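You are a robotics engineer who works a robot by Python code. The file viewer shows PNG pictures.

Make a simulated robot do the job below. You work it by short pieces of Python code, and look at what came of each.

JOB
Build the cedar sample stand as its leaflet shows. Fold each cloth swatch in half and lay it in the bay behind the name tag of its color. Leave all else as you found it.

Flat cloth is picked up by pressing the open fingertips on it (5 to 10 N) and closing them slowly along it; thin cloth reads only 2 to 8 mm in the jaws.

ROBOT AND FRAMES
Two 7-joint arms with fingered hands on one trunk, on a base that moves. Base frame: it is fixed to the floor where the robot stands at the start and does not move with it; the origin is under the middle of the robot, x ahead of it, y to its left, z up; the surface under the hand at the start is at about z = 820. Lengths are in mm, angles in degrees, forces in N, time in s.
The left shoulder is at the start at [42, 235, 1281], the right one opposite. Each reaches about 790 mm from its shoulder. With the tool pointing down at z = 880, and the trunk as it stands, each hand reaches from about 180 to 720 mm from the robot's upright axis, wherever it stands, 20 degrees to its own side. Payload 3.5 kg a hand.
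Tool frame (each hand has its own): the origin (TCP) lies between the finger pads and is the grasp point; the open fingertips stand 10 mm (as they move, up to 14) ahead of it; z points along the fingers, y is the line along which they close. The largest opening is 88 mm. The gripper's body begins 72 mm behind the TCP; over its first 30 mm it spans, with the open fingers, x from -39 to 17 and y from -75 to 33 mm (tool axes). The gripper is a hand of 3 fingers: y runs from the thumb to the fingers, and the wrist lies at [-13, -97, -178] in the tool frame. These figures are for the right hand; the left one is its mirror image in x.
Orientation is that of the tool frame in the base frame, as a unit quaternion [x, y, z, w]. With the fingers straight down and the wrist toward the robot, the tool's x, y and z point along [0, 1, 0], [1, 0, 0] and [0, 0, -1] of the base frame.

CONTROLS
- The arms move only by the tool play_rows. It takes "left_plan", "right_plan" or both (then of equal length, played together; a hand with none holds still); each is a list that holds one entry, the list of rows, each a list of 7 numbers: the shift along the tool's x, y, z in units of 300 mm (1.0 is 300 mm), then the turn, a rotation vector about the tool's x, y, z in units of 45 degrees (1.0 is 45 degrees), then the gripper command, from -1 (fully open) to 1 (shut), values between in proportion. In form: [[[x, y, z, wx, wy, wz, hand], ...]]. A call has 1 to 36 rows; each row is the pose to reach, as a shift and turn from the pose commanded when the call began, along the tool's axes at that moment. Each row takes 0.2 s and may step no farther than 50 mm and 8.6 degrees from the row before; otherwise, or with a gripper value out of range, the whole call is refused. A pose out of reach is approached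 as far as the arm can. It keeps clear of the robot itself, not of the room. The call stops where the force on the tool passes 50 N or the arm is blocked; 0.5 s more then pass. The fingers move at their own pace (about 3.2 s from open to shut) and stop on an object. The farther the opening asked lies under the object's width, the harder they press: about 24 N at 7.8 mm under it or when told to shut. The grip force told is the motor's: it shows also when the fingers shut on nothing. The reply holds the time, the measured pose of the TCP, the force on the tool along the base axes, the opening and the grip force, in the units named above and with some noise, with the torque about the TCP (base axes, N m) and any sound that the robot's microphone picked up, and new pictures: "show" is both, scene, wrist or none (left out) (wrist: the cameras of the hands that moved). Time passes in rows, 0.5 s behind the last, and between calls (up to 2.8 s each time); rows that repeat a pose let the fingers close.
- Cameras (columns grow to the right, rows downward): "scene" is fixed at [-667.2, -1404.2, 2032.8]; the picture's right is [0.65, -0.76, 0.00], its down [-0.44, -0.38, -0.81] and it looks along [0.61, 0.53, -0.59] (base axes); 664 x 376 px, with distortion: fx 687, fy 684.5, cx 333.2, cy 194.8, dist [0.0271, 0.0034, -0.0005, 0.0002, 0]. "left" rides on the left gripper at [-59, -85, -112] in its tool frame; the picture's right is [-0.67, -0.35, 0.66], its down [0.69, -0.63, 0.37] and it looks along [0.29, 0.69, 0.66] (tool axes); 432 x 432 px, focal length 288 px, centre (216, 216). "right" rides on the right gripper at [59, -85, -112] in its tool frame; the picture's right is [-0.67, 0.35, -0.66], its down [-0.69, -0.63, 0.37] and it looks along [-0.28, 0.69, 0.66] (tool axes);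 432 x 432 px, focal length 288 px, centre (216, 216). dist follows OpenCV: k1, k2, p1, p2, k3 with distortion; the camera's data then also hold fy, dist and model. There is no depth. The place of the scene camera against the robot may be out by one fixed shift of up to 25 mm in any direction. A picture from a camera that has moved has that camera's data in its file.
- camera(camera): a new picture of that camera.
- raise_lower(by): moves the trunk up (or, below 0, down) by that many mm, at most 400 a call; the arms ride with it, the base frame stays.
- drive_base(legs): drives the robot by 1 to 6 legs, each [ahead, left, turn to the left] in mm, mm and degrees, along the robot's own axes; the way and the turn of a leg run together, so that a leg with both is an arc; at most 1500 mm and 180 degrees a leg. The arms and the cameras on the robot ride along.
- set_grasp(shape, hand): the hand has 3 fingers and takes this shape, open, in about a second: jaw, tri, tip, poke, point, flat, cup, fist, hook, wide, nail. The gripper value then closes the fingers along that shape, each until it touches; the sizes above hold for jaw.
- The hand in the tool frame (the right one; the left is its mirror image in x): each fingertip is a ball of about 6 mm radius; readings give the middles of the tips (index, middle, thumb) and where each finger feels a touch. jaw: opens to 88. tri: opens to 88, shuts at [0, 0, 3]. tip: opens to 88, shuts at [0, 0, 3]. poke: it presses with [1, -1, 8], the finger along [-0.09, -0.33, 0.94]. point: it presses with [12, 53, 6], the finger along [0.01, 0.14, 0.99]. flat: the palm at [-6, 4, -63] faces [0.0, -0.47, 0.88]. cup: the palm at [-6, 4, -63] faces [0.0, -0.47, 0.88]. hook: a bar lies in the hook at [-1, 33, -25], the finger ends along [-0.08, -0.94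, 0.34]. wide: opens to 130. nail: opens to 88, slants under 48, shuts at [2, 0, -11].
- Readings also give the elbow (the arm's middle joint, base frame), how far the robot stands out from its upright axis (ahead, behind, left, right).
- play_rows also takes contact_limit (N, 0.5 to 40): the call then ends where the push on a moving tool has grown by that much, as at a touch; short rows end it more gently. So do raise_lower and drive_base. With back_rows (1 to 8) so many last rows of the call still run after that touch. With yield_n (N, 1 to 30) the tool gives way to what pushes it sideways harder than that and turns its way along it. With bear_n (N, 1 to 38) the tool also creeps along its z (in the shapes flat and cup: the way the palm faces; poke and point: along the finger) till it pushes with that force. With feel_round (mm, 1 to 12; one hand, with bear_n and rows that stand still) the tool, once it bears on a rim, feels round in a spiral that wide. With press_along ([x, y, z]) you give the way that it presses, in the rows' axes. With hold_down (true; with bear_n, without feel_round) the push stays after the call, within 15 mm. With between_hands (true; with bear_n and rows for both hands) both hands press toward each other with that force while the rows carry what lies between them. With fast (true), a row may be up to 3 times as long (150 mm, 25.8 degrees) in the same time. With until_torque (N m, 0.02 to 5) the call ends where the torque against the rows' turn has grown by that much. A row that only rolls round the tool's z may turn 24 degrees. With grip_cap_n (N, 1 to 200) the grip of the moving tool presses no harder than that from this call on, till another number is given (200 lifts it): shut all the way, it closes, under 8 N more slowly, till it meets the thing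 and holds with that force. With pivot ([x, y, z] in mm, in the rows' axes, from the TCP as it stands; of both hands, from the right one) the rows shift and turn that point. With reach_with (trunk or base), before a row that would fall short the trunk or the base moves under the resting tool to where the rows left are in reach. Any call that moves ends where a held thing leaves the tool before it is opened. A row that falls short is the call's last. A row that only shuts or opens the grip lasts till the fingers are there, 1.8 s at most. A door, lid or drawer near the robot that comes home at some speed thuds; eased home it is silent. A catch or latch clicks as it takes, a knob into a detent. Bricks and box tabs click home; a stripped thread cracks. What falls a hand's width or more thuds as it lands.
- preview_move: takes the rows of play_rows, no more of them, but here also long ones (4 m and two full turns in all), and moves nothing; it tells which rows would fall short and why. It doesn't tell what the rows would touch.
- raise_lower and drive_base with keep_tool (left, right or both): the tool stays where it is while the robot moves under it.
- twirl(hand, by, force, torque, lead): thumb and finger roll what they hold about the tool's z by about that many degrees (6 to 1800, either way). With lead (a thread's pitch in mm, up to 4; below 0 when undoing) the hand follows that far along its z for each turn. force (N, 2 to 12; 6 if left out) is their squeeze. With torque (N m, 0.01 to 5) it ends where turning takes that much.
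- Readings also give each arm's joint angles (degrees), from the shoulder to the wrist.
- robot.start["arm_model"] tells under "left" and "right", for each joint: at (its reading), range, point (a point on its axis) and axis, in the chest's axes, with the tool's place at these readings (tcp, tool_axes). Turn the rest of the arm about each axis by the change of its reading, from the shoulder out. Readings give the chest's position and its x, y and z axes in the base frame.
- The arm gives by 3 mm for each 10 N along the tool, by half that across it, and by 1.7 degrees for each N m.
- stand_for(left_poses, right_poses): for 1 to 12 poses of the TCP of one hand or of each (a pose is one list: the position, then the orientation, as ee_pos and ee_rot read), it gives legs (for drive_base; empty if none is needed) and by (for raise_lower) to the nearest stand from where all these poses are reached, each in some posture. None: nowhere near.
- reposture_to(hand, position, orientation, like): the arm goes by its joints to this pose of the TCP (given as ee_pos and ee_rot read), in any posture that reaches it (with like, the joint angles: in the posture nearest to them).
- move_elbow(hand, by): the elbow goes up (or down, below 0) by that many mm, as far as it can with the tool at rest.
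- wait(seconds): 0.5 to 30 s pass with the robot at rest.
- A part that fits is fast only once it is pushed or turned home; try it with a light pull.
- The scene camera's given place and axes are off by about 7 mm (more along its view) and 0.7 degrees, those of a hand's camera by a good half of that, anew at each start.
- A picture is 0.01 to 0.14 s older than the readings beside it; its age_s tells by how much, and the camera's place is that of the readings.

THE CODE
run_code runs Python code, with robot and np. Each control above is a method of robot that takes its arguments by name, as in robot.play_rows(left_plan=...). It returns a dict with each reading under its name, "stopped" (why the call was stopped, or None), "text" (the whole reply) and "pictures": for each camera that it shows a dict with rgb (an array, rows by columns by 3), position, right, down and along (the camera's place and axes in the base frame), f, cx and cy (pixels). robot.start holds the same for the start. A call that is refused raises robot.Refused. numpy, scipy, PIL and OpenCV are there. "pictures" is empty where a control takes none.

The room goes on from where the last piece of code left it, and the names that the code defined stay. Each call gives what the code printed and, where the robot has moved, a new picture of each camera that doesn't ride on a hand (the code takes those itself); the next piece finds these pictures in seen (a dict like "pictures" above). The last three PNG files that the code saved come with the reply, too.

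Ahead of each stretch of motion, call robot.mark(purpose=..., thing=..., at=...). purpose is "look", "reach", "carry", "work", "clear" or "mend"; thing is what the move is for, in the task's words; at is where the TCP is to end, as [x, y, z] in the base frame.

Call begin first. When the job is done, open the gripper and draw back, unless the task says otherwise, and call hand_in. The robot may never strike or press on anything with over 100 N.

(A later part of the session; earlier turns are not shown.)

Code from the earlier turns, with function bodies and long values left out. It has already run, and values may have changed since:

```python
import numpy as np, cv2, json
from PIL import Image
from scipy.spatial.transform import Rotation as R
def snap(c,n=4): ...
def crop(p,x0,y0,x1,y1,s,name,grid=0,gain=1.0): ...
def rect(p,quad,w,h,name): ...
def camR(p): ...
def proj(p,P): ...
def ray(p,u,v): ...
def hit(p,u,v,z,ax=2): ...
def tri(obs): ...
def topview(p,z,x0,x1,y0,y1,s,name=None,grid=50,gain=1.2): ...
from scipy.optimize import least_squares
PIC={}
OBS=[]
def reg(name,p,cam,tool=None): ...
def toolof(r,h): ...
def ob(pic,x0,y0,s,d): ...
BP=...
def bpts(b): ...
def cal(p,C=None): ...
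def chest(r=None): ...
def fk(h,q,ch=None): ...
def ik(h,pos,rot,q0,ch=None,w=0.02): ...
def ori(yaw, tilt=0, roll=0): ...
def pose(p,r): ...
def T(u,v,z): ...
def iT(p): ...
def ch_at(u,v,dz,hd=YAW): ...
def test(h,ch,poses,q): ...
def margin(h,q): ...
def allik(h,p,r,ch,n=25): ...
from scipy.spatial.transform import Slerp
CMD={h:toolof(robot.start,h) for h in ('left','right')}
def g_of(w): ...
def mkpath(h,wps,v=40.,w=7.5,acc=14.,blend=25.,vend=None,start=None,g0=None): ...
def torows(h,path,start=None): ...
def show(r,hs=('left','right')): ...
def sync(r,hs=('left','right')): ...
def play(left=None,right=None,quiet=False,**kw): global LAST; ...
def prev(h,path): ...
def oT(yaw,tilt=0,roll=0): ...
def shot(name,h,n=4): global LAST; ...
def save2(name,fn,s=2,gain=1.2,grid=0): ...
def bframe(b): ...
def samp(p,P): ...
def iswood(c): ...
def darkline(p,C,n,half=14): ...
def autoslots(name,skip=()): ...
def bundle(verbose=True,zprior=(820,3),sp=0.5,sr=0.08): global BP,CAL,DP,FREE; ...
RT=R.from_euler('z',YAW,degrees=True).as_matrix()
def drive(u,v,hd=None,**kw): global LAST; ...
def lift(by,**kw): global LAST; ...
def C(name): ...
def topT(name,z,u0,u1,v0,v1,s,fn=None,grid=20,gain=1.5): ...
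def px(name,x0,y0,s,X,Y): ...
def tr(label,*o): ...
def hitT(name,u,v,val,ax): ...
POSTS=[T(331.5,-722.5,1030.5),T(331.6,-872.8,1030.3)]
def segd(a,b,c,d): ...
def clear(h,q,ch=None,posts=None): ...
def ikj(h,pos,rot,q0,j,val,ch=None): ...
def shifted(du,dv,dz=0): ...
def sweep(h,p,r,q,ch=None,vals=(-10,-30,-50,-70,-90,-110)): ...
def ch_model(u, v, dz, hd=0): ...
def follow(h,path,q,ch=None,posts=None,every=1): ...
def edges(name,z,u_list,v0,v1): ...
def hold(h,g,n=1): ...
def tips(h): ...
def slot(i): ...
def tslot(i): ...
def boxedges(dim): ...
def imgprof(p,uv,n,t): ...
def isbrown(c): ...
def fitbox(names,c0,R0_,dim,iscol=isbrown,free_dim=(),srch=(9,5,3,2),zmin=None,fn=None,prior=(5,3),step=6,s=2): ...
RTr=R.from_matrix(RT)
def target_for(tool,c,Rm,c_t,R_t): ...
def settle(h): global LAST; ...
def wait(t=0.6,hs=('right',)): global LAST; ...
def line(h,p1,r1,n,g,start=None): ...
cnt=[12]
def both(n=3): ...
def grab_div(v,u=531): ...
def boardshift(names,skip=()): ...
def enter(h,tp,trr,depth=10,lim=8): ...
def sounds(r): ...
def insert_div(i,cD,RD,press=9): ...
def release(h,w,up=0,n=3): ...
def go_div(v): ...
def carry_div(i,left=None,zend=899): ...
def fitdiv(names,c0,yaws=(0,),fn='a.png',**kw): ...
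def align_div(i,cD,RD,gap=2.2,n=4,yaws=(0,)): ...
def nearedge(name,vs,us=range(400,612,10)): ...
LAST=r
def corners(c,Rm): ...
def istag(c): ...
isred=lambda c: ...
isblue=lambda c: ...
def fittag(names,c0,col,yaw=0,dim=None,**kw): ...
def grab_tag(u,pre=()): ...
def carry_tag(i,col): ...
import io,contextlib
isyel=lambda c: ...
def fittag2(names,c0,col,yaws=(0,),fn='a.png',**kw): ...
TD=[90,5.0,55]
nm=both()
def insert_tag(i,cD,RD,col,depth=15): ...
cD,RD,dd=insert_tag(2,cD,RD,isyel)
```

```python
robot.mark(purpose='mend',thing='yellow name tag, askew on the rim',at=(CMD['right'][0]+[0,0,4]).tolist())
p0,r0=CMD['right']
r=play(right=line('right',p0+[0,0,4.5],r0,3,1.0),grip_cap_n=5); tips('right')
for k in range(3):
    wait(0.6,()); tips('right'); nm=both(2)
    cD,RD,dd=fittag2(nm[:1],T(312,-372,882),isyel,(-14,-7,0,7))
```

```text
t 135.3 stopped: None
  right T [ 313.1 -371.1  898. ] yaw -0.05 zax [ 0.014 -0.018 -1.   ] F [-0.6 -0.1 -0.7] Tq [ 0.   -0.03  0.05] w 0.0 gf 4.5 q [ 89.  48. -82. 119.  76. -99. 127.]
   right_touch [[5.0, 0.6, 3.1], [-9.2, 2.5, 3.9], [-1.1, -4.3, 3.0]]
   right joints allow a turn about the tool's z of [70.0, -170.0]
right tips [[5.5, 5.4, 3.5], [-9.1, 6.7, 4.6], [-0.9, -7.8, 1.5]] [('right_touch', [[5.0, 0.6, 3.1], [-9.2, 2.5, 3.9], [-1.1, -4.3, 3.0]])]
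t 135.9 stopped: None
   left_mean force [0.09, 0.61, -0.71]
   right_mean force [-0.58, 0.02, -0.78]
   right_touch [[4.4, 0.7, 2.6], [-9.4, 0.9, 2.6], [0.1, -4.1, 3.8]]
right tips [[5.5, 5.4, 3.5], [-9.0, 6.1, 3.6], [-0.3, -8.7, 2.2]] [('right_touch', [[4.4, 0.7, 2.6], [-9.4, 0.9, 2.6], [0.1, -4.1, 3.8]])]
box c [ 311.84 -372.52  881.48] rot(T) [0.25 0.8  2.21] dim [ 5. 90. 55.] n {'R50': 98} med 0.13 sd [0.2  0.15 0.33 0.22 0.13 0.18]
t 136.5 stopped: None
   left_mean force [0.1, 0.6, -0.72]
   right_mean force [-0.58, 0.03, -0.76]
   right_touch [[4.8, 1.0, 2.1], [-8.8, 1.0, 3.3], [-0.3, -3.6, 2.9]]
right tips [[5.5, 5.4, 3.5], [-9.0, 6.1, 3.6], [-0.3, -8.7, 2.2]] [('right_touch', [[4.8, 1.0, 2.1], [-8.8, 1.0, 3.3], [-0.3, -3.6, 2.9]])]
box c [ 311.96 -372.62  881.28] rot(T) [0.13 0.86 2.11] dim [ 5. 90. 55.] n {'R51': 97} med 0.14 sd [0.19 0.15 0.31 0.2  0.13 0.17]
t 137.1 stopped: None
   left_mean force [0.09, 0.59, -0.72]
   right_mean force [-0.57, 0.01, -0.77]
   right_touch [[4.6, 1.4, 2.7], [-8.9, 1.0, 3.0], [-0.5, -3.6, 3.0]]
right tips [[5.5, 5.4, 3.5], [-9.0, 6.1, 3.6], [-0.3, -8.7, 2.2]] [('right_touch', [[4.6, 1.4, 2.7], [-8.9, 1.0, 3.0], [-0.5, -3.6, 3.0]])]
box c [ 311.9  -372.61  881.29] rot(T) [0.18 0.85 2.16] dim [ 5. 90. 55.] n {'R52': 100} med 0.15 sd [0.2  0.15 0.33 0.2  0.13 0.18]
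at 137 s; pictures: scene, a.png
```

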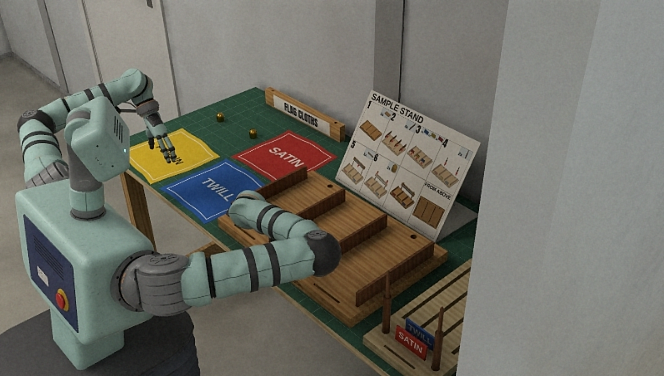

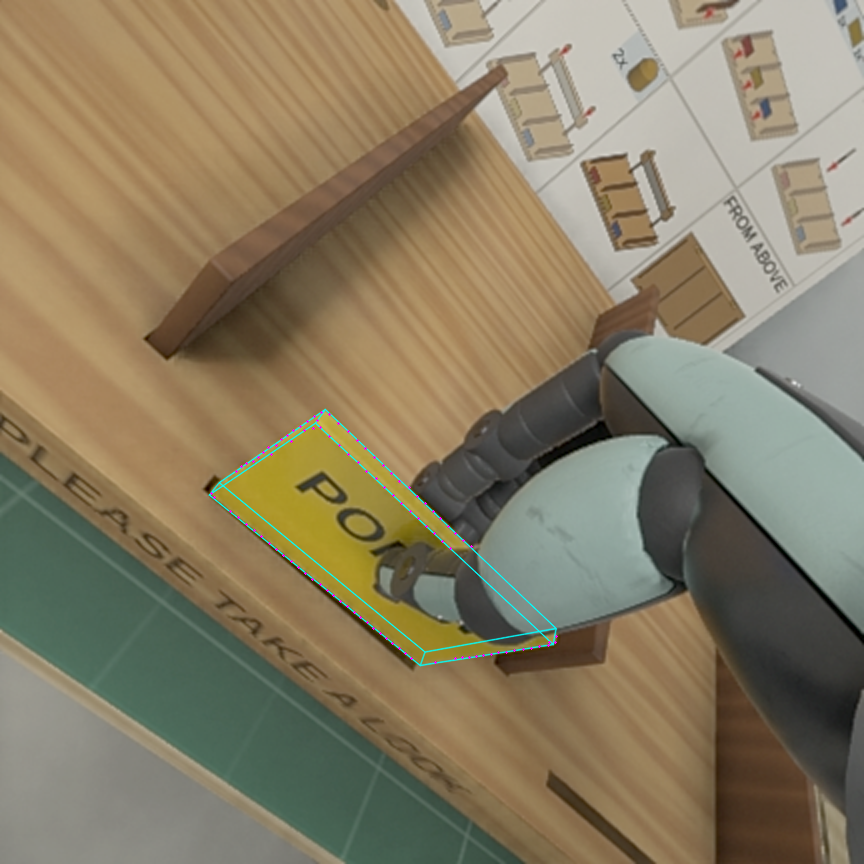

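```python
cD,RD,dd=insert_tag(2,cD,RD,isyel)
```

```text
t 138.4 stopped: None
  right T [ 314.  -370.1  885. ] yaw -1.75 zax [ 0.032 -0.019 -0.999] F [-1.  -1.1  0.6] Tq [ 0.03 -0.13  0.26] w 0.8 gf 5.0 q [  88.   46.  -83.  118.   74. -101.  130.]
   right_touch [[5.5, 0.7, 2.9], [-9.0, 1.0, 3.1], [0.1, -3.9, 3.0]]
   right joints allow a turn about the tool's z of [30.0, -190.0]
t 139.4 stopped: None
  right T [ 313.9 -369.9  877.9] yaw -1.75 zax [ 0.037 -0.018 -0.999] F [-0.7 -0.7  5.2] Tq [-0.19 -0.03  0.16] w 0.3 gf 4.6 q [  87.   46.  -84.  118.   72. -100.  130.]
   right_touch [[4.6, 2.2, 4.1], [-9.0, 1.9, 3.0], [-0.5, -4.2, 3.3]]
   right joints allow a turn about the tool's z of [30.0, -320.0]
[]
right tips [[5.5, 5.4, 3.5], [-9.0, 6.1, 3.6], [0.3, -8.1, 2.7]] [('right_touch', [[4.6, 2.2, 4.1], [-9.0, 1.9, 3.0], [-0.5, -4.2, 3.3]])]
box c [ 310.81 -370.4   863.94] rot(T) [1.27 1.66 1.96] dim [ 5. 90. 55.] n {'R53': 55} med 0.18 sd [1.15 0.69 0.8  0.79 1.35 0.71]
at 139 s; pictures: scene, a.png
```

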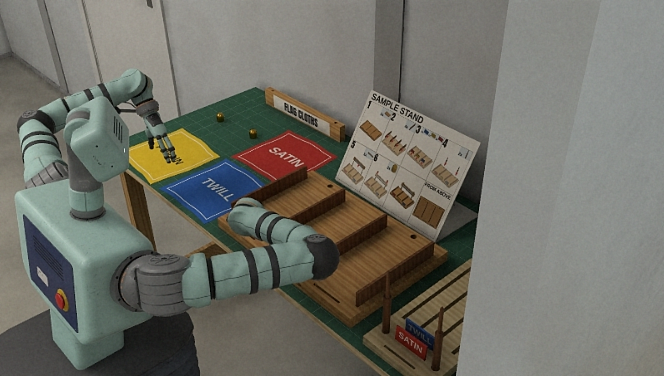

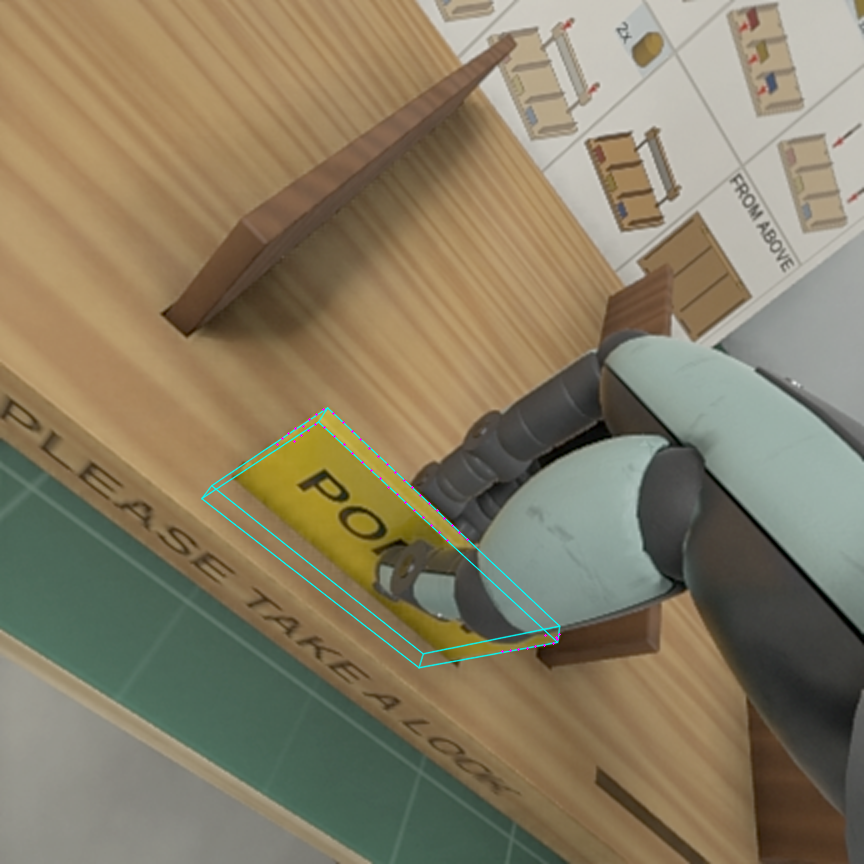

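```python
def next_tag(u):
    p0=iT(CMD['right'][0]); robot.mark(purpose='clear',thing='name tag',at=T(p0[0],p0[1],925).tolist())
    release('right',18,2,n=3)
    return grab_tag(u,pre=[(T(p0[0],p0[1],925),),(T(258,min(p0[1]-90,-600),938),oT(0)),(T(258,-790,938),),(T(u-12,-798,930),)])
def carry_tag(i,col):
    s=tslot(i); sync(LAST); p0=iT(CMD['right'][0]); end=T(s[0]+1.2,s[1]+.5,899)
    robot.mark(purpose='carry',thing='name tag',at=end.tolist())
    pth=mkpath('right',[(T(p0[0],p0[1],928),),(T(258,-795,938),),(T(258,-670,938),),(T(s[0]-15,s[1]-40,945 if i==1 else 935),),(T(s[0]+1.2,s[1],920),),(end,oT(0,1))],blend=16,acc=9)
    r=play(right=pth); tips('right'); wait(0.5,()); tips('right')
    nm=both(2)
    return fittag2(nm[:1],toolof(r,'right')[0]-[0,0,16.5],col,(-14,-7,0,7))
next_tag(331.5)
cD,RD,dd=carry_tag(1,isred); print(tslot(1))
```

```text
open 13.2 [-0.5, -2.2, 1.4]
t 146.1 stopped: None
  right T [ 330.2 -799.3  874.5] yaw -0.46 zax [ 0.003 -0.003 -1.   ] F [ 3.2 -1.1  1.1] Tq [-0.01  0.12  0.07] w 0.0 gf 5.4 q [ 69. 100. -86.  98.  92. -29.  32.]
   left_mean force [0.67, 2.52, 0.44]
   right_mean force [2.27, -1.69, 1.69]
   right_touch [[5.6, 0.6, 4.7], [-10.1, 0.4, 3.6], [0.0, -3.6, 2.2]]
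   right joints allow a turn about the tool's z of [0.0, 0.0]
right tips [[5.1, 5.5, 4.5], [-9.9, 5.7, 3.4], [0.1, -7.7, 2.9]] [('right_touch', [[5.6, 0.6, 4.7], [-10.1, 0.4, 3.6], [0.0, -3.6, 2.2]])]
t 151.1 stopped: None
  right T [ 310.2 -202.   898.6] yaw 0.27 zax [ 0.02  -0.002 -1.   ] F [0.4 0.5 0.9] Tq [-0.13  0.25  0.19] w 0.0 gf 4.9 q [  99.   18.  -84.   94.   83. -103.  133.]
   right_touch [[4.8, 0.3, 4.4], [-10.0, 1.3, 2.1], [0.5, -5.8, 3.6]]
   right joints allow a turn about the tool's z of [40.0, -160.0]
right tips [[4.9, 2.4, 3.3], [-9.6, 6.5, 2.7], [-0.2, -9.2, 3.1]] [('right_touch', [[4.8, 0.3, 4.4], [-10.0, 1.3, 2.1], [0.5, -5.8, 3.6]])]
t 151.6 stopped: None
   left_mean force [0.48, 1.57, -0.04]
   right_mean force [0.62, 0.47, 0.95]
   right_touch [[5.2, -0.7, 4.1], [-9.9, 2.0, 3.9], [0.4, -5.1, 3.3]]
right tips [[4.9, 2.4, 3.3], [-9.6, 6.5, 2.7], [-0.2, -9.2, 3.1]] [('right_touch', [[5.2, -0.7, 4.1], [-9.9, 2.0, 3.9], [0.4, -5.1, 3.3]])]
box c [ 309.54 -201.67  878.7 ] rot(T) [ 0.14 -1.77  8.71] dim [ 5. 90. 55.] n {'R54': 109} med 0.19 sd [0.24 0.13 0.42 0.17 0.14 0.12]
[ 312.2 -203.4  850.7]
at 152 s; pictures: scene, a.png
```

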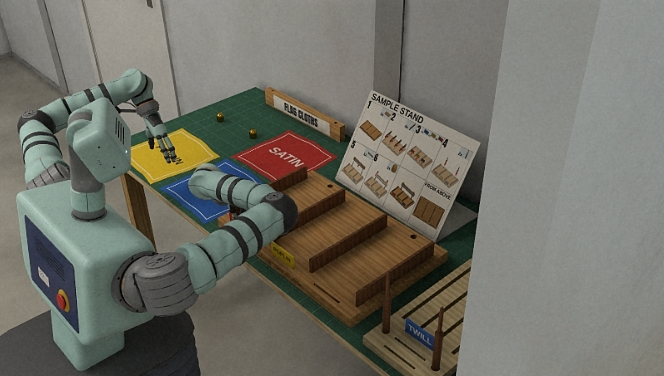

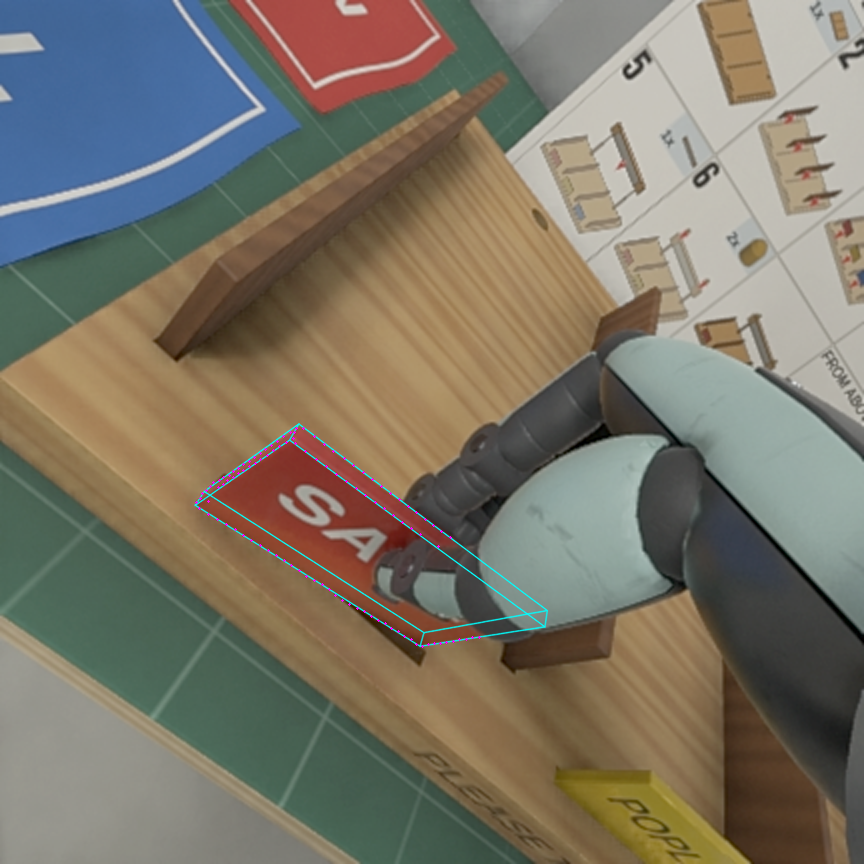

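```python
nm=[f'R{cnt[0]}',f'L{cnt[0]}']
cD,RD,dd=fittag2(nm,cD,isred,(8,),fn=None)
def align_tag(i,cD,RD,col,gap=2.5):
    s=tslot(i); sync(LAST); ct=T(s[0],s[1],BP['zt']+27.5+gap)
    tp,trr=target_for(toolof(LAST,'right'),cD,RD,ct,RTr); p0,r0=CMD['right']
    n=max(2,int(np.degrees((trr*r0.inv()).magnitude())/2.5)+1); sl=Slerp([0,1],R.concatenate([r0,trr])); f=(1-np.cos(np.pi*np.arange(1,n+1)/n))/2
    r=play(right=[(p0+(tp-p0)*min(1,(k+1)/2),sl(x),1.0) for k,x in enumerate(f)]); tips('right')
    nm=both(2); return fittag2(nm[:1],ct,col,(-7,0,7))
def tagerr(i,cD,RD):
    e=np.degrees(R.from_matrix(RT.T@RD.as_matrix()).as_rotvec()); d=iT(cD+RD.apply([0,0,-27.5]))-tslot(i); print('err',e,d); return e,d
cD,RD,dd=align_tag(1,cD,RD,isred); e,d=tagerr(1,cD,RD)
if abs(e[2])<2.5 and np.abs(d[:2]).max()<2: cD,RD,dd=insert_tag(1,cD,RD,isred)
```

```text
box c [ 309.34 -201.79  879.08] rot(T) [ 0.61 -1.84  8.99] dim [ 5. 90. 55.] n {'R54': 109, 'L54': 77} med 0.22 sd [0.11 0.09 0.2  0.15 0.1  0.09]
t 152.8 stopped: None
  right T [ 313.7 -203.9  900.4] yaw -8.85 zax [-0.017 -0.011 -1.   ] F [-2.2 -0.8  0.5] Tq [ 0.01 -0.23  0.17] w 0.0 gf 5.4 q [ 102.   15.  -84.   89.   90. -108.  141.]
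   right_touch [[4.8, -0.1, 3.7], [-9.9, 1.8, 2.8], [0.0, -3.4, 3.0]]
   right joints allow a turn about the tool's z of [40.0, -160.0]
right tips [[4.9, 2.4, 3.3], [-9.6, 6.5, 2.7], [-0.2, -9.2, 3.1]] [('right_touch', [[4.8, -0.1, 3.7], [-9.9, 1.8, 2.8], [0.0, -3.4, 3.0]])]
box c [ 311.94 -203.46  880.25] rot(T) [0.27 2.77 0.1 ] dim [ 5. 90. 55.] n {'R55': 106} med 0.11 sd [0.26 0.18 0.51 0.16 0.17 0.13]
err [0.3 2.8 0.1] [-1.6  0.   2.1]
t 154.2 stopped: None
  right T [ 312.9 -203.1  888.6] yaw -8.76 zax [ 0.029 -0.019 -0.999] F [-1.1 -0.4 -0.6] Tq [-0.07 -0.1   0.27] w 0.0 gf 4.7 q [ 101.   14.  -86.   90.   87. -108.  144.]
   right_touch [[5.0, -0.2, 4.0], [-9.7, 2.6, 3.4], [0.1, -3.9, 3.8]]
   right joints allow a turn about the tool's z of [30.0, -160.0]
t 155.1 stopped: None
  right T [ 312.3 -203.7  880.1] yaw -8.76 zax [ 0.031 -0.018 -0.999] F [-0.1 -0.7  3.9] Tq [-0.07  0.16  0.18] w 0.0 gf 5.1 q [ 100.   14.  -87.   89.   86. -107.  144.]
   right_touch [[5.2, 0.1, 4.1], [-8.8, 2.5, 4.0], [0.2, -3.9, 2.8]]
   right joints allow a turn about the tool's z of [30.0, -160.0]
[]
right tips [[5.6, 3.8, 3.6], [-9.6, 6.5, 2.7], [-0.2, -9.2, 3.1]] [('right_touch', [[5.2, 0.1, 4.1], [-8.8, 2.5, 4.0], [0.2, -3.9, 2.8]])]
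box c [ 311.67 -202.94  860.46] rot(T) [ 0.66 -0.47  0.31] dim [ 5. 90. 55.] n {'R56': 61} med 0.14 sd [0.76 0.61 0.64 0.81 1.38 0.63]
at 155 s; pictures: scene, a.png
```

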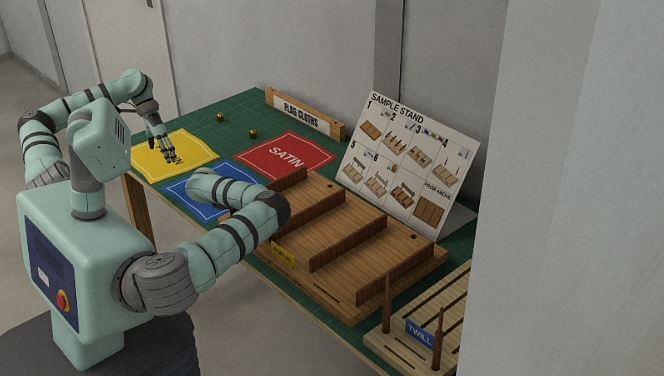

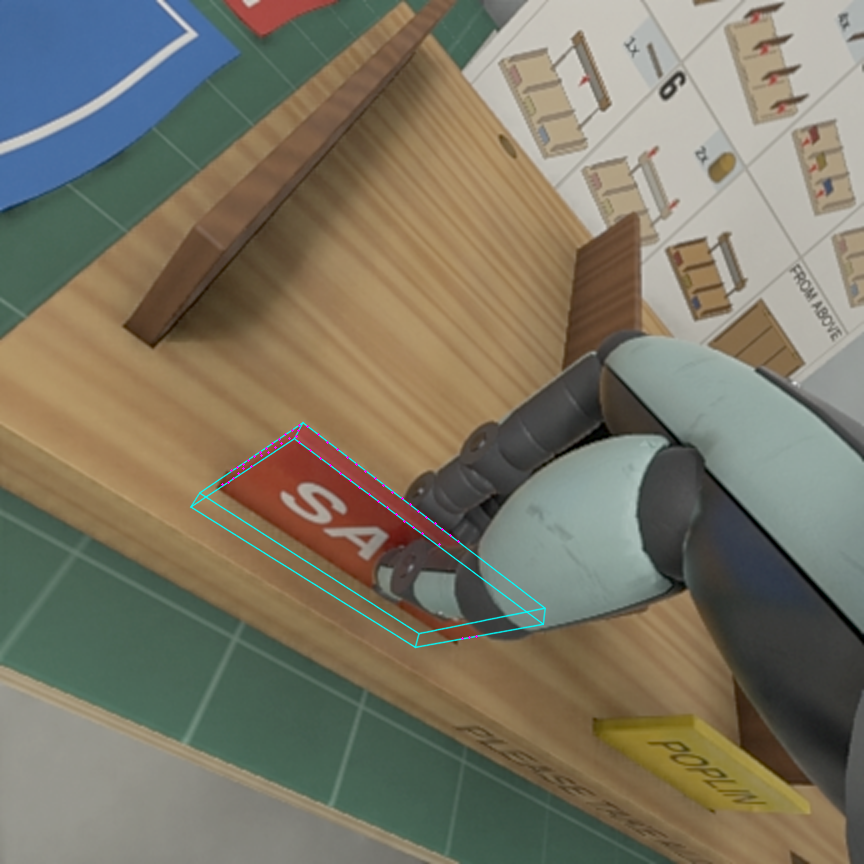

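```python
def carry_tag(i,col):
    s=tslot(i); sync(LAST); p0=iT(CMD['right'][0]); end=T(s[0]+1.5,s[1],901.5)
    robot.mark(purpose='carry',thing='name tag',at=end.tolist())
    pth=mkpath('right',[(T(p0[0],p0[1],925),),(T(258,-797,935),),(T(258,-670,935),),(T(s[0]-15,s[1]-35,930),),(T(s[0]+1.5,s[1],920),),(end,oT(0,1))],blend=16,acc=9)
    r=play(right=pth); tips('right'); wait(0.5,()); tips('right')
    nm=both(2)
    return fittag2(nm[:1],toolof(r,'right')[0]-[0,0,18],col,(-14,-7,0,7))
next_tag(366.3)
cD,RD,dd=carry_tag(3,isblue); e,d=tagerr(3,cD,RD)
```

```text
open 13.0 [-1.3, -1.6, 0.0]
t 163.6 stopped: None
  right T [ 364.6 -799.   871.5] yaw -0.30 zax [ 0.003  0.003 -1.   ] F [-2.2 -0.8  1.1] Tq [-0.1  -0.12  0.13] w 0.8 gf 4.9 q [ 70.  94. -84.  89.  98. -32.  26.]
   left_mean force [0.57, 1.28, -0.15]
   right_mean force [-0.86, -1.58, 0.59]
   right_touch [[5.2, 3.0, 3.1], [-8.8, 2.8, 3.6], [-0.8, -1.8, 1.6]]
   right joints allow a turn about the tool's z of [0.0, 0.0]
right tips [[5.4, 6.9, 3.1], [-9.4, 6.5, 4.6], [-0.6, -7.3, 2.5]] [('right_touch', [[5.2, 3.0, 3.1], [-8.8, 2.8, 3.6], [-0.8, -1.8, 1.6]])]
t 167.0 stopped: None
  right T [ 312.3 -538.1  901.7] yaw 0.43 zax [ 0.017 -0.002 -1.   ] F [ 2.7 -1.3 -0.8] Tq [0.08 0.22 0.17] w 0.5 gf 4.9 q [ 77.  80. -77. 128.  67. -75. 101.]
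   right_touch [[6.0, 3.8, 3.1], [-8.4, 2.1, 4.2], [0.0, -1.9, 2.5]]
   right joints allow a turn about the tool's z of [50.0, -150.0]
right tips [[5.4, 6.9, 3.1], [-9.6, 6.0, 4.6], [-0.6, -7.3, 2.5]] [('right_touch', [[6.0, 3.8, 3.1], [-8.4, 2.1, 4.2], [0.0, -1.9, 2.5]])]
t 167.5 stopped: None
   left_mean force [-0.73, 0.66, -0.62]
   right_mean force [2.62, -1.58, -0.79]
   right_touch [[6.4, 3.3, 3.4], [-9.5, 1.1, 3.6], [-1.0, -1.5, 2.8]]
right tips [[5.4, 6.9, 3.1], [-9.6, 6.0, 4.6], [-0.6, -7.3, 2.5]] [('right_touch', [[6.4, 3.3, 3.4], [-9.5, 1.1, 3.6], [-1.0, -1.5, 2.8]])]
box c [ 313.46 -538.35  886.99] rot(T) [ 0.61 -1.5  -2.97] dim [ 5. 90. 55.] n {'R57': 112} med 0.18 sd [0.17 0.09 0.26 0.17 0.13 0.16]
err [ 0.6 -1.5 -3. ] [1.9 1.4 8.8]
at 167 s; pictures: scene, a.png
```

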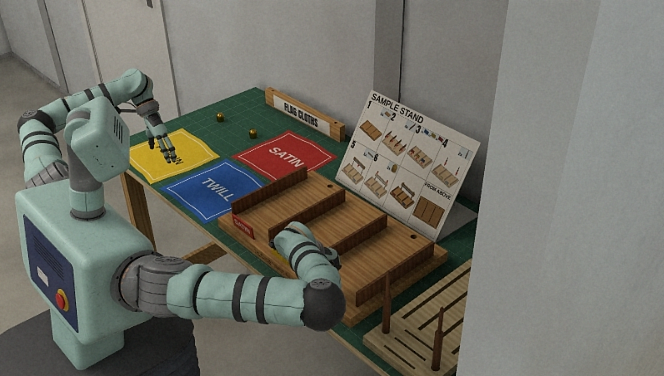

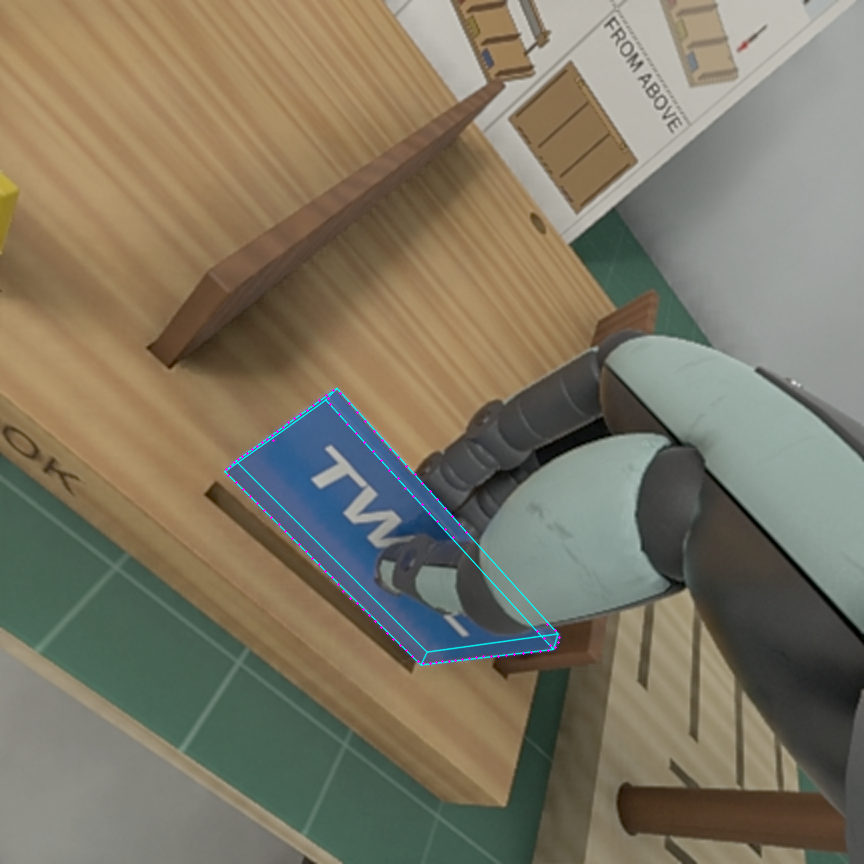

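```python
print(hitT(f'R{cnt[0]}',(205+217)/4-.25,(495+481)/4-.25,850.7,2))
cD,RD,dd=insert_tag(3,cD,RD,isblue)
```

```text
[ 312.2 -494.3  850.7]
t 169.0 stopped: None
  right T [ 312.5 -538.9  882.5] yaw 3.10 zax [-0.008 -0.012 -1.   ] F [0.  0.6 2.2] Tq [-0.22  0.27  0.18] w 0.0 gf 5.0 q [ 75.  78. -78. 126.  65. -72.  96.]
   right_touch [[6.0, 2.5, 2.1], [-9.0, 2.2, 3.7], [-0.7, -2.3, 2.2]]
   right joints allow a turn about the tool's z of [50.0, -150.0]
t 169.8 stopped: None
  right T [ 311.9 -539.2  875.9] yaw 3.10 zax [-0.006 -0.013 -1.   ] F [-0.6 -2.9  3.7] Tq [0.14 0.02 0.35] w 0.0 gf 5.0 q [ 74.  78. -78. 126.  64. -72.  97.]
   right_touch [[6.0, 2.4, 2.9], [-9.1, 2.4, 4.1], [-0.9, -2.6, 2.9]]
   right joints allow a turn about the tool's z of [50.0, -40.0]
[]
right tips [[5.4, 6.9, 3.1], [-9.6, 6.0, 4.6], [-1.2, -6.7, 3.0]] [('right_touch', [[6.0, 2.4, 2.9], [-9.1, 2.4, 4.1], [-0.9, -2.6, 2.9]])]
box c [ 313.01 -539.84  862.06] rot(T) [-0.08 -2.01  0.5 ] dim [ 5. 90. 55.] n {'R58': 68} med 0.13 sd [0.41 0.2  0.36 0.4  0.6  0.35]
at 170 s; pictures: scene, a.png
```

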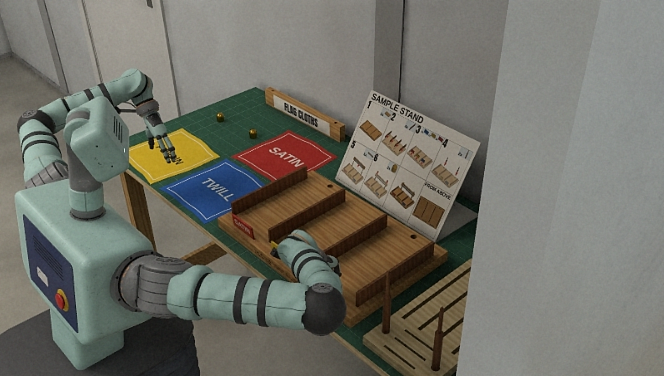

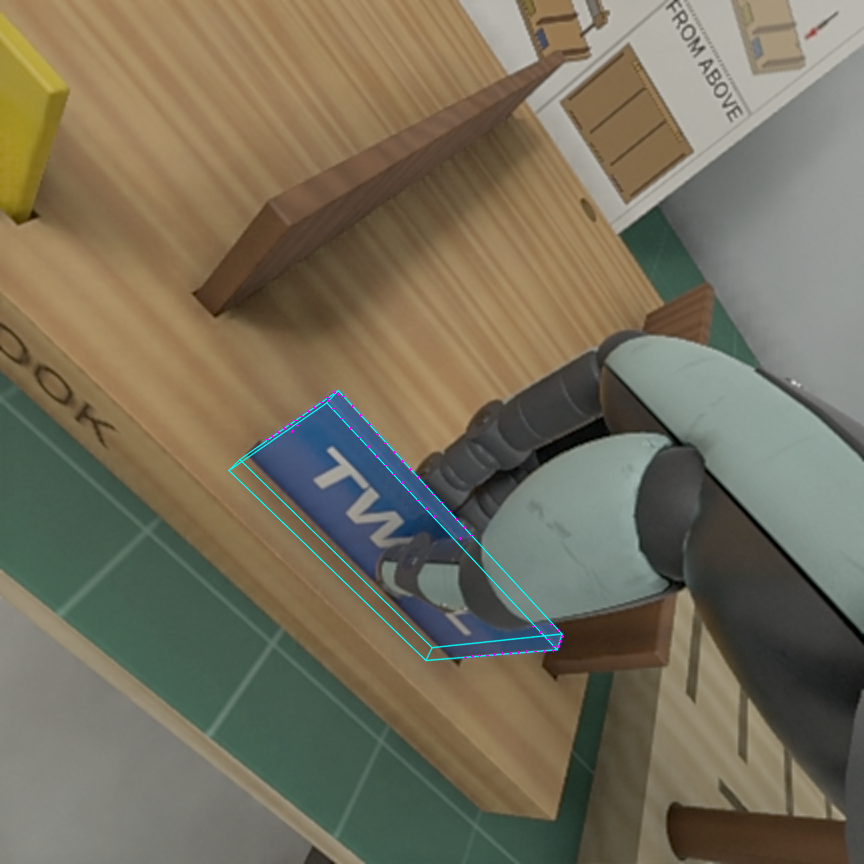

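```python
q=np.array(LAST['right_joint angles'])
for (u,v,dz,yw) in [(20,-330,-130,0),(20,-330,-130,30),(20,-330,-130,45)]:
    ch=ch_model(u,v,dz); print(u,v,dz,yw)
    st_=(T(312+u+177,-539+v+302,1000),oT(0))
    q1,_=ik('right',*st_,q,ch)
    pp=mkpath('right',[(T(331.5,-722.5,1070),oT(yw)),(T(331.5,-722.5,1005),),(T(331.5,-722.5,1100),),(T(634,-203,1100),),(T(634,-203,1012),),(T(634,-203,1080),),(T(331.5,-873,1070),),(T(331.5,-873,1005),),(T(331.5,-873,1100),),(T(634,-539,1100),),(T(634,-539,1012),)],start=st_)
    q1=follow('right',pp,q1,ch,every=6,posts=POSTS[1:])
crop(PIC['R46'],60,0,290,220,5,'a.png',10,1.4)
print([robot.stand_for(left_poses=[pose(T(877,311,862),oT(0,t))],right_poses=[pose(T(877,91,862),oT(0,t))])['text'] for t in (0,15,25,35)])
```

```text
20 -330 -130 0
    [ 499. -576. 1004.] [ 88.  88. -72. 129.  89. -80.  93.] 0.0 elbow [ 239. -824. 1207.] clear 202
    [ 339. -716. 1063.] [ 74. 145. -63. 142. 120. -49.  37.] 3.6 elbow [ -32. -789. 1292.] clear 269
    [ 369. -659. 1100.] [ 77. 130. -47. 142. 121. -69.  63.] 0.0 elbow [  29. -824. 1275.] clear 319
    [ 489. -452. 1100.] [ 100.   64.  -59.  122.  112. -114.  117.] 0.0 elbow [ 333. -740. 1223.] clear 234
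    [ 610. -245. 1100.] [ 111.   19.  -64.   64.   96. -108.  101.] 0.0 elbow [ 392. -509. 1212.] clear 373
    [ 619. -235. 1080.] [ 110.   16.  -66.   61.   94. -104.   99.] 0.0 elbow [ 392. -498. 1203.] clear 376
    [ 521. -454. 1076.] [  98.   63.  -63.  118.  105. -108.  111.] 0.0 elbow [ 339. -737. 1210.] clear 225
    [ 422. -672. 1073.] [ 82. 118. -58. 135. 109. -70.  66.] 0.0 elbow [  87. -844. 1252.] clear 271
    [ 332. -872. 1050.] [ 94. 144. -91. 116. 130. -59.   4.] 0.0 elbow [ -43. -813. 1234.] clear 221
    [ 398. -800. 1100.] [ 89. 132. -72. 119. 126. -66.  29.] 0.0 elbow [  15. -831. 1252.] clear 257
    [ 558. -622. 1100.] [ 96.  87. -66. 108. 107. -86.  72.] 0.0 elbow [ 244. -815. 1227.] clear 223
    [ 634. -539. 1012.] [ 92.  65. -72.  95.  91. -80.  79.] 0.0 elbow [ 332. -753. 1183.] clear 194
20 -330 -130 30
    [ 499. -576. 1004.] [ 88.  88. -71. 129.  89. -79.  90.] 0.0 elbow [ 237. -825. 1207.] clear 202
    [ 339. -716. 1063.] [ 99. 139. -84. 134. 138. -64.   1.] 0.0 elbow [ -23. -825. 1230.] clear 243
    [ 369. -659. 1100.] [ 98. 128. -71. 135. 137. -67.  19.] 0.0 elbow [  34. -840. 1242.] clear 288
    [ 489. -452. 1100.] [107.  75. -71. 121. 110. -78.  68.] 0.0 elbow [ 293. -771. 1249.] clear 244
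    [ 610. -245. 1100.] [114.  28. -75.  68. 105. -79.  61.] 0.0 elbow [ 390. -550. 1237.] clear 362
    [ 619. -235. 1080.] [112.  25. -75.  65. 103. -77.  60.] 0.0 elbow [ 393. -538. 1225.] clear 364
    [ 521. -454. 1076.] [103.  72. -73. 116. 106. -74.  63.] 0.0 elbow [ 306. -765. 1235.] clear 233
    [ 422. -672. 1073.] [ 94. 119. -75. 127. 129. -62.  16.] 0.0 elbow [  82. -848. 1242.] clear 250
    [ 332. -872. 1050.] [101. 138. -96. 103. 154. -76. -30.] 0.0 elbow [ -15. -831. 1221.] clear 221
    [ 398. -800. 1100.] [ 98. 128. -82. 108. 149. -75. -10.] 0.0 elbow [  36. -843. 1236.] clear 248
    [ 558. -622. 1100.] [103.  90. -78. 101. 125. -69.  24.] 0.0 elbow [ 231. -818. 1240.] clear 236
    [ 634. -539. 1012.] [ 98.  69. -82.  89. 109. -58.  29.] 0.0 elbow [ 320. -761. 1206.] clear 208
20 -330 -130 45
    [ 499. -576. 1004.] [ 88.  88. -71. 129.  89. -78.  89.] 0.0 elbow [ 236. -825. 1207.] clear 201
    [ 339. -716. 1063.] [ 99. 136. -85. 129. 149. -69. -17.] 0.0 elbow [  -8. -831. 1230.] clear 232
    [ 369. -659. 1100.] [ 99. 126. -74. 130. 148. -70.  -1.] 0.0 elbow [  45. -844. 1240.] clear 276
    [ 489. -452. 1100.] [108.  77. -74. 117. 118. -69.  43.] 0.0 elbow [ 286. -777. 1251.] clear 245
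    [ 610. -245. 1100.] [114.  29. -77.  66. 115. -71.  38.] 0.0 elbow [ 389. -557. 1239.] clear 360
    [ 619. -235. 1080.] [113.  27. -77.  62. 113. -69.  36.] 0.0 elbow [ 393. -544. 1227.] clear 362
    [ 521. -454. 1076.] [104.  73. -75. 112. 115. -66.  38.] 0.0 elbow [ 301. -769. 1237.] clear 234
    [ 422. -672. 1073.] [ 95. 117. -77. 121. 142. -65.  -6.] 0.0 elbow [  93. -849. 1240.] clear 241
    [ 332. -872. 1050.] [ 107.  134. -101.   97.  162.  -89.  -39.] 0.0 elbow [   7. -841. 1213.] clear 221
    [ 398. -800. 1100.] [117. 124. -98. 101. 156. -88. -20.] 0.0 elbow [  58. -852. 1218.] clear 242
    [ 558. -622. 1100.] [117.  88. -98.  94. 142. -65.  -4.] 0.0 elbow [ 233. -808. 1263.] clear 255
    [ 634. -539. 1012.] [108.  68. -99.  83. 134. -50.  -4.] 0.0 elbow [ 323. -747. 1235.] clear 241
['legs: [[300.0, 450.0, 0.0]]\nby: -100.0', 'legs: [[300.0, 450.0, 0.0]]\nby: -100.0', 'legs: [[300.0, 450.0, 0.0]]\nby: -100.0', 'legs: [[300.0, 450.0, 0.0]]\nby: -100.0']
at 170 s; pictures: scene, a.png
```

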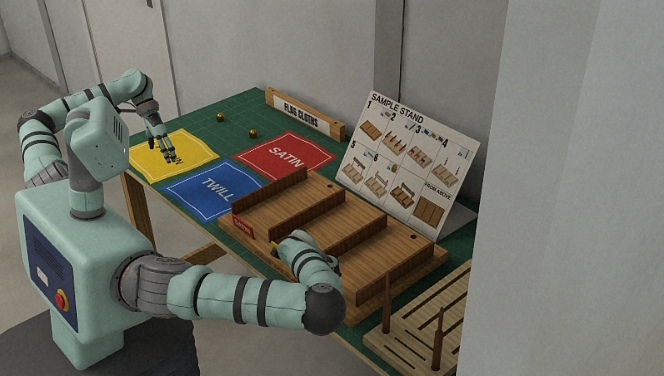

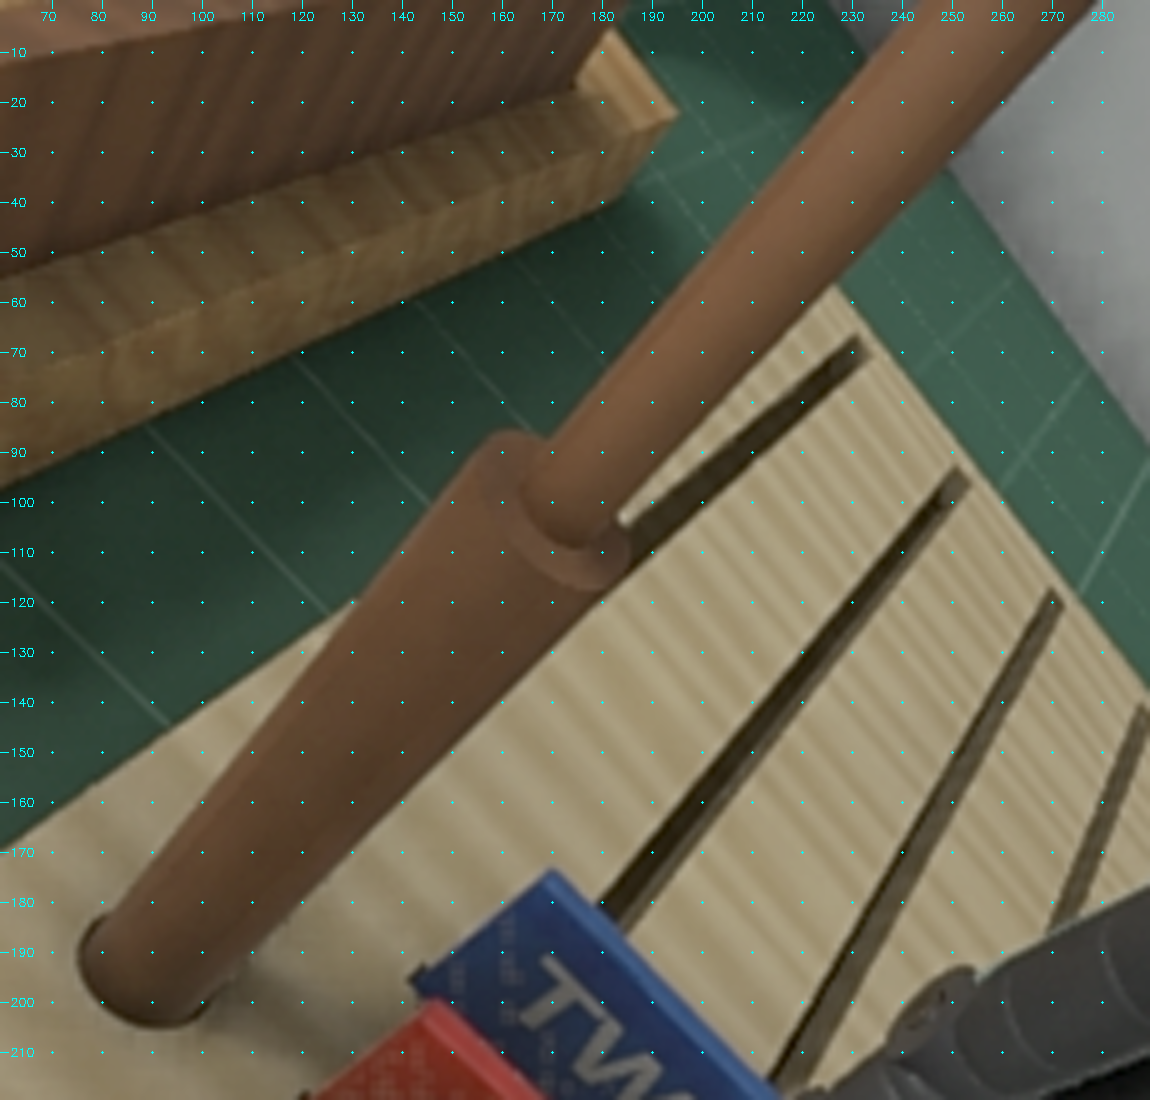

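```python
PD=dict(r1=8.0,r2=4.4,Lt=124.,Lu=78.)   # thick length, thin length; reference point: centre of the shoulder
def postpts(p,c,ax,d,zmin=None,parts=('thick','thin','bot','sh')):
    e1=np.cross(ax,p['position']-c); e1/=np.linalg.norm(e1); e2=np.cross(e1,ax); D=(p['position']-c)@e2; out=[]
    for part,r,ss in (('thick',d['r1'],np.linspace(-d['Lt']+5,-4,26)),('thin',d['r2'],np.linspace(10,d['Lu']-14,14))):
        if part not in parts: continue
        ca=r/D; sa=np.sqrt(1-ca*ca)
        for s_ in ss:
            for sg in(-1,1):
                n=e1*sg*sa+e2*ca; out.append((c+ax*s_+n*r,ax,n))
    if 'bot' in parts:
        for a in np.radians(np.linspace(-65,65,13)):
            n=e2*np.cos(a)+e1*np.sin(a); out.append((c-ax*d['Lt']+n*d['r1'],np.cross(ax,n),n-ax*.5))
    if 'sh' in parts:
        for a in np.radians([95,105,115,-95,-105,-115]):
            n=e2*np.cos(a)+e1*np.sin(a); out.append((c+n*d['r1'],np.cross(ax,n),n+ax*.5))
    return [np.array(x) for x in zip(*out)]
ispost=lambda c: c[0]>25 and c[0]>1.22*c[1] and c[0]<2.0*c[1] and c[0]<175
def fitpost(names,c0,ax0=(0,0,1),srch=(9,5,3,2),free=(),zmin=None,parts=('thick','thin','bot','sh'),fn='a.png',grip=None,prior=(3,3,3),s=2):
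    c=np.array(c0,float); ax=np.array(ax0,float); d=dict(PD); cams={n:C(n) for n in names}
    for sr in srch:
        M={}
        for n,p in cams.items():
            X,Tn,N=postpts(p,c,ax,d,parts=parts); l=[]
            for i in range(len(X)):
                if zmin is not None and X[i,2]<zmin: continue
                if (X[i]-p['position'])@p['along']<20: continue
                uv=proj(p,X[i]); dd=proj(p,X[i]+Tn[i]*.1)-uv; dd/=np.linalg.norm(dd); nn=np.array([-dd[1],dd[0]])
                if nn@(proj(p,X[i]+N[i]*.1)-uv)<0: nn=-nn
                t=np.arange(-sr-2,sr+2.01,.25); pr=imgprof(p,uv,nn,t)
                if pr is None: continue
                g=np.linalg.norm(np.gradient(pr,axis=0),axis=1); best=None
                for k in range(8,len(t)-8):
                    if g[k]>=g[k-1] and g[k]>g[k+1] and g[k]>1.5 and ispost(pr[k-6]):
                        sc=g[k]**.5*np.exp(-.5*(t[k]/sr)**2)
                        if best is None or sc>best[0]: best=(sc,k)
                if best:
                    k=best[1]; w=np.clip(g[k-5:k+6]-.5*g[k],0,None); l.append((i,uv+nn*(w*t[k-5:k+6]).sum()/w.sum(),nn))
            M[n]=l
        def un(x):
            a=ax+[x[3]/100,x[4]/100,0]; d2=dict(d)
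            for j,k in enumerate(free): d2[k]+=x[5+j]
            return c+x[:3],a/np.linalg.norm(a),d2
        def res(x):
            cc,a,d2=un(x); r=[]
            for n,l in M.items():
                if not l: continue
                X=postpts(cams[n],cc,a,d2,parts=parts)[0][[m[0] for m in l]]
                r.append(((proj(cams[n],X)-np.array([m[1] for m in l]))*np.array([m[2] for m in l])).sum(1))
            r.append((cc-c0)/np.array(prior)*.4); r.append((a-ax0)[:2]*100/8*.4); r.append(x[5:]/20)
            if grip is not None:
                G,sG,sig=grip; r.append((cc+a*sG-G)/np.array(sig)*.4)
            return np.concatenate(r)
        so=least_squares(res,np.zeros(5+len(free)),loss='cauchy',f_scale=max(.4,sr/6)); c,ax,d=un(so.x)
    sd=0.4*np.sqrt(np.diag(np.linalg.pinv(so.jac.T@so.jac)))
    print('post shoulder',np.array2string(iT(c),precision=2),'tilt(u,v) deg',np.array2string(np.degrees(iT(ax)[:2]),precision=2),'bottom',np.array2string(iT(c-ax*d['Lt']),precision=2),'tip',iT(c+ax*d['Lu']),{k:round(d[k],2) for k in free},{n:len(l) for n,l in M.items()},'med',round(float(np.median(np.abs(so.fun))),2),'sd',np.array2string(sd,precision=2))
    if fn:
        ims=[]
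        for n,p in cams.items():
            a=np.ascontiguousarray(cv2.resize((255*(p['rgb']/255.)**(1/1.4)).astype(np.uint8),None,fx=s,fy=s,interpolation=cv2.INTER_CUBIC))
            for uv in proj(p,postpts(p,c,ax,d)[0]):
                if np.abs(uv).max()<2000: cv2.circle(a,tuple(np.round((uv+.5)*s-.5).astype(int).tolist()),1,(0,255,255),-1)
            ims.append(a)
        hh=max(a.shape[0] for a in ims); Image.fromarray(np.hstack([np.pad(a,((0,hh-a.shape[0]),(0,0),(0,0))) for a in ims])).save(fn)
    return c,ax,d
o=fitpost(['R46','S0'],T(331.5,-722.7,952.5),zmin=848,free=('r1','r2'),parts=('thick','thin','sh'),srch=(5,3,2))
```

```text
post shoulder [ 331.82 -723.34  954.84] tilt(u,v) deg [0.1  0.11] bottom [ 331.6  -723.58  830.84] tip [ 332.  -723.2 1032.8] {'r1': np.float64(8.97), 'r2': np.float64(4.52)} {'R46': 76, 'S0': 80} med 0.13 sd [0.26 0.03 0.27 0.47 0.06 0.05 0.04]
at 170 s; pictures: none, as the robot has not moved
```

```python
PD.update(r1=9.0,r2=4.5,Lt=126.,Lu=76.)
p0=iT(CMD['right'][0]); robot.mark(purpose='clear',thing='blue name tag',at=T(p0[0],p0[1],925).tolist())
release('right',24,2,n=3)
pp=mkpath('right',[(T(p0[0],p0[1],930),),(T(322,-600,1058),oT(20)),(T(331.8,-723.3,1062),oT(30)),(T(331.8,-723.3,1046),)],blend=20,acc=11)
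q1=follow('right',pp+mkpath('right',[(T(331.8,-723.3,1003),),(T(331.8,-723.3,1095),)],start=pp[-1][:2]),np.array(LAST['right_joint angles']),every=3,posts=POSTS[1:])
robot.mark(purpose='reach',thing='first post',at=T(331.8,-723.3,1003).tolist())
r=play(right=pp); nm=both(2); tips('right')
o=fitpost(nm[:1],T(331.8,-723.3,954.8),zmin=848,parts=('thick','thin','sh'),srch=(5,3,2),prior=(2,2,.5))
```

```text
open 18.6 [-1.1, -2.2, -1.1]
    [ 312. -539.  886.] [ 75.  78. -78. 126.  66. -72.  96.] 0.0 elbow [  74. -789. 1147.] clear 261
    [ 314. -556.  966.] [ 83.  87. -73. 126.  83. -69.  80.] 0.0 elbow [  44. -802. 1191.] clear 290
    [ 323. -610. 1057.] [ 87.  98. -66. 115. 112. -66.  40.] 0.0 elbow [  -3. -814. 1220.] clear 305
    [ 331. -709. 1061.] [ 81. 103. -66.  99. 133. -65.   3.] 0.0 elbow [ -30. -822. 1221.] clear 247
    [ 332. -723. 1034.] [ 78. 103. -68.  97. 134. -61.  -4.] 0.0 elbow [ -30. -823. 1217.] clear 217
    [ 332. -723. 1061.] [ 81. 103. -66.  96. 136. -67.  -2.] 0.0 elbow [ -30. -822. 1221.] clear 240
    [ 332. -723. 1095.] [ 85. 102. -64.  93. 138. -74.   2.] 0.0 elbow [ -27. -820. 1225.] clear 270
t 173.9 stopped: None
  right T [ 332.6 -724.9 1045.4] yaw 29.78 zax [ 0.002  0.004 -1.   ] F [-0.8 -0.3  0.4] Tq [-0.05  0.08  0.08] w 23.5 gf 0.1 q [ 79. 103. -67.  97. 135. -64.  -3.]
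   right joints allow a turn about the tool's z of [120.0, -50.0]
right tips [[4.9, 17.8, 3.2], [-10.0, 18.5, 3.4], [0.5, -18.9, 3.7]] []
post shoulder [ 331.3  -723.26  954.53] tilt(u,v) deg [-0.95  0.09] bottom [ 333.38 -723.47  828.54] tip [ 330.  -723.1 1030.5] {} {'R59': 78} med 0.11 sd [0.52 0.1  0.69 1.22 0.23]
at 174 s; pictures: scene, a.png
```

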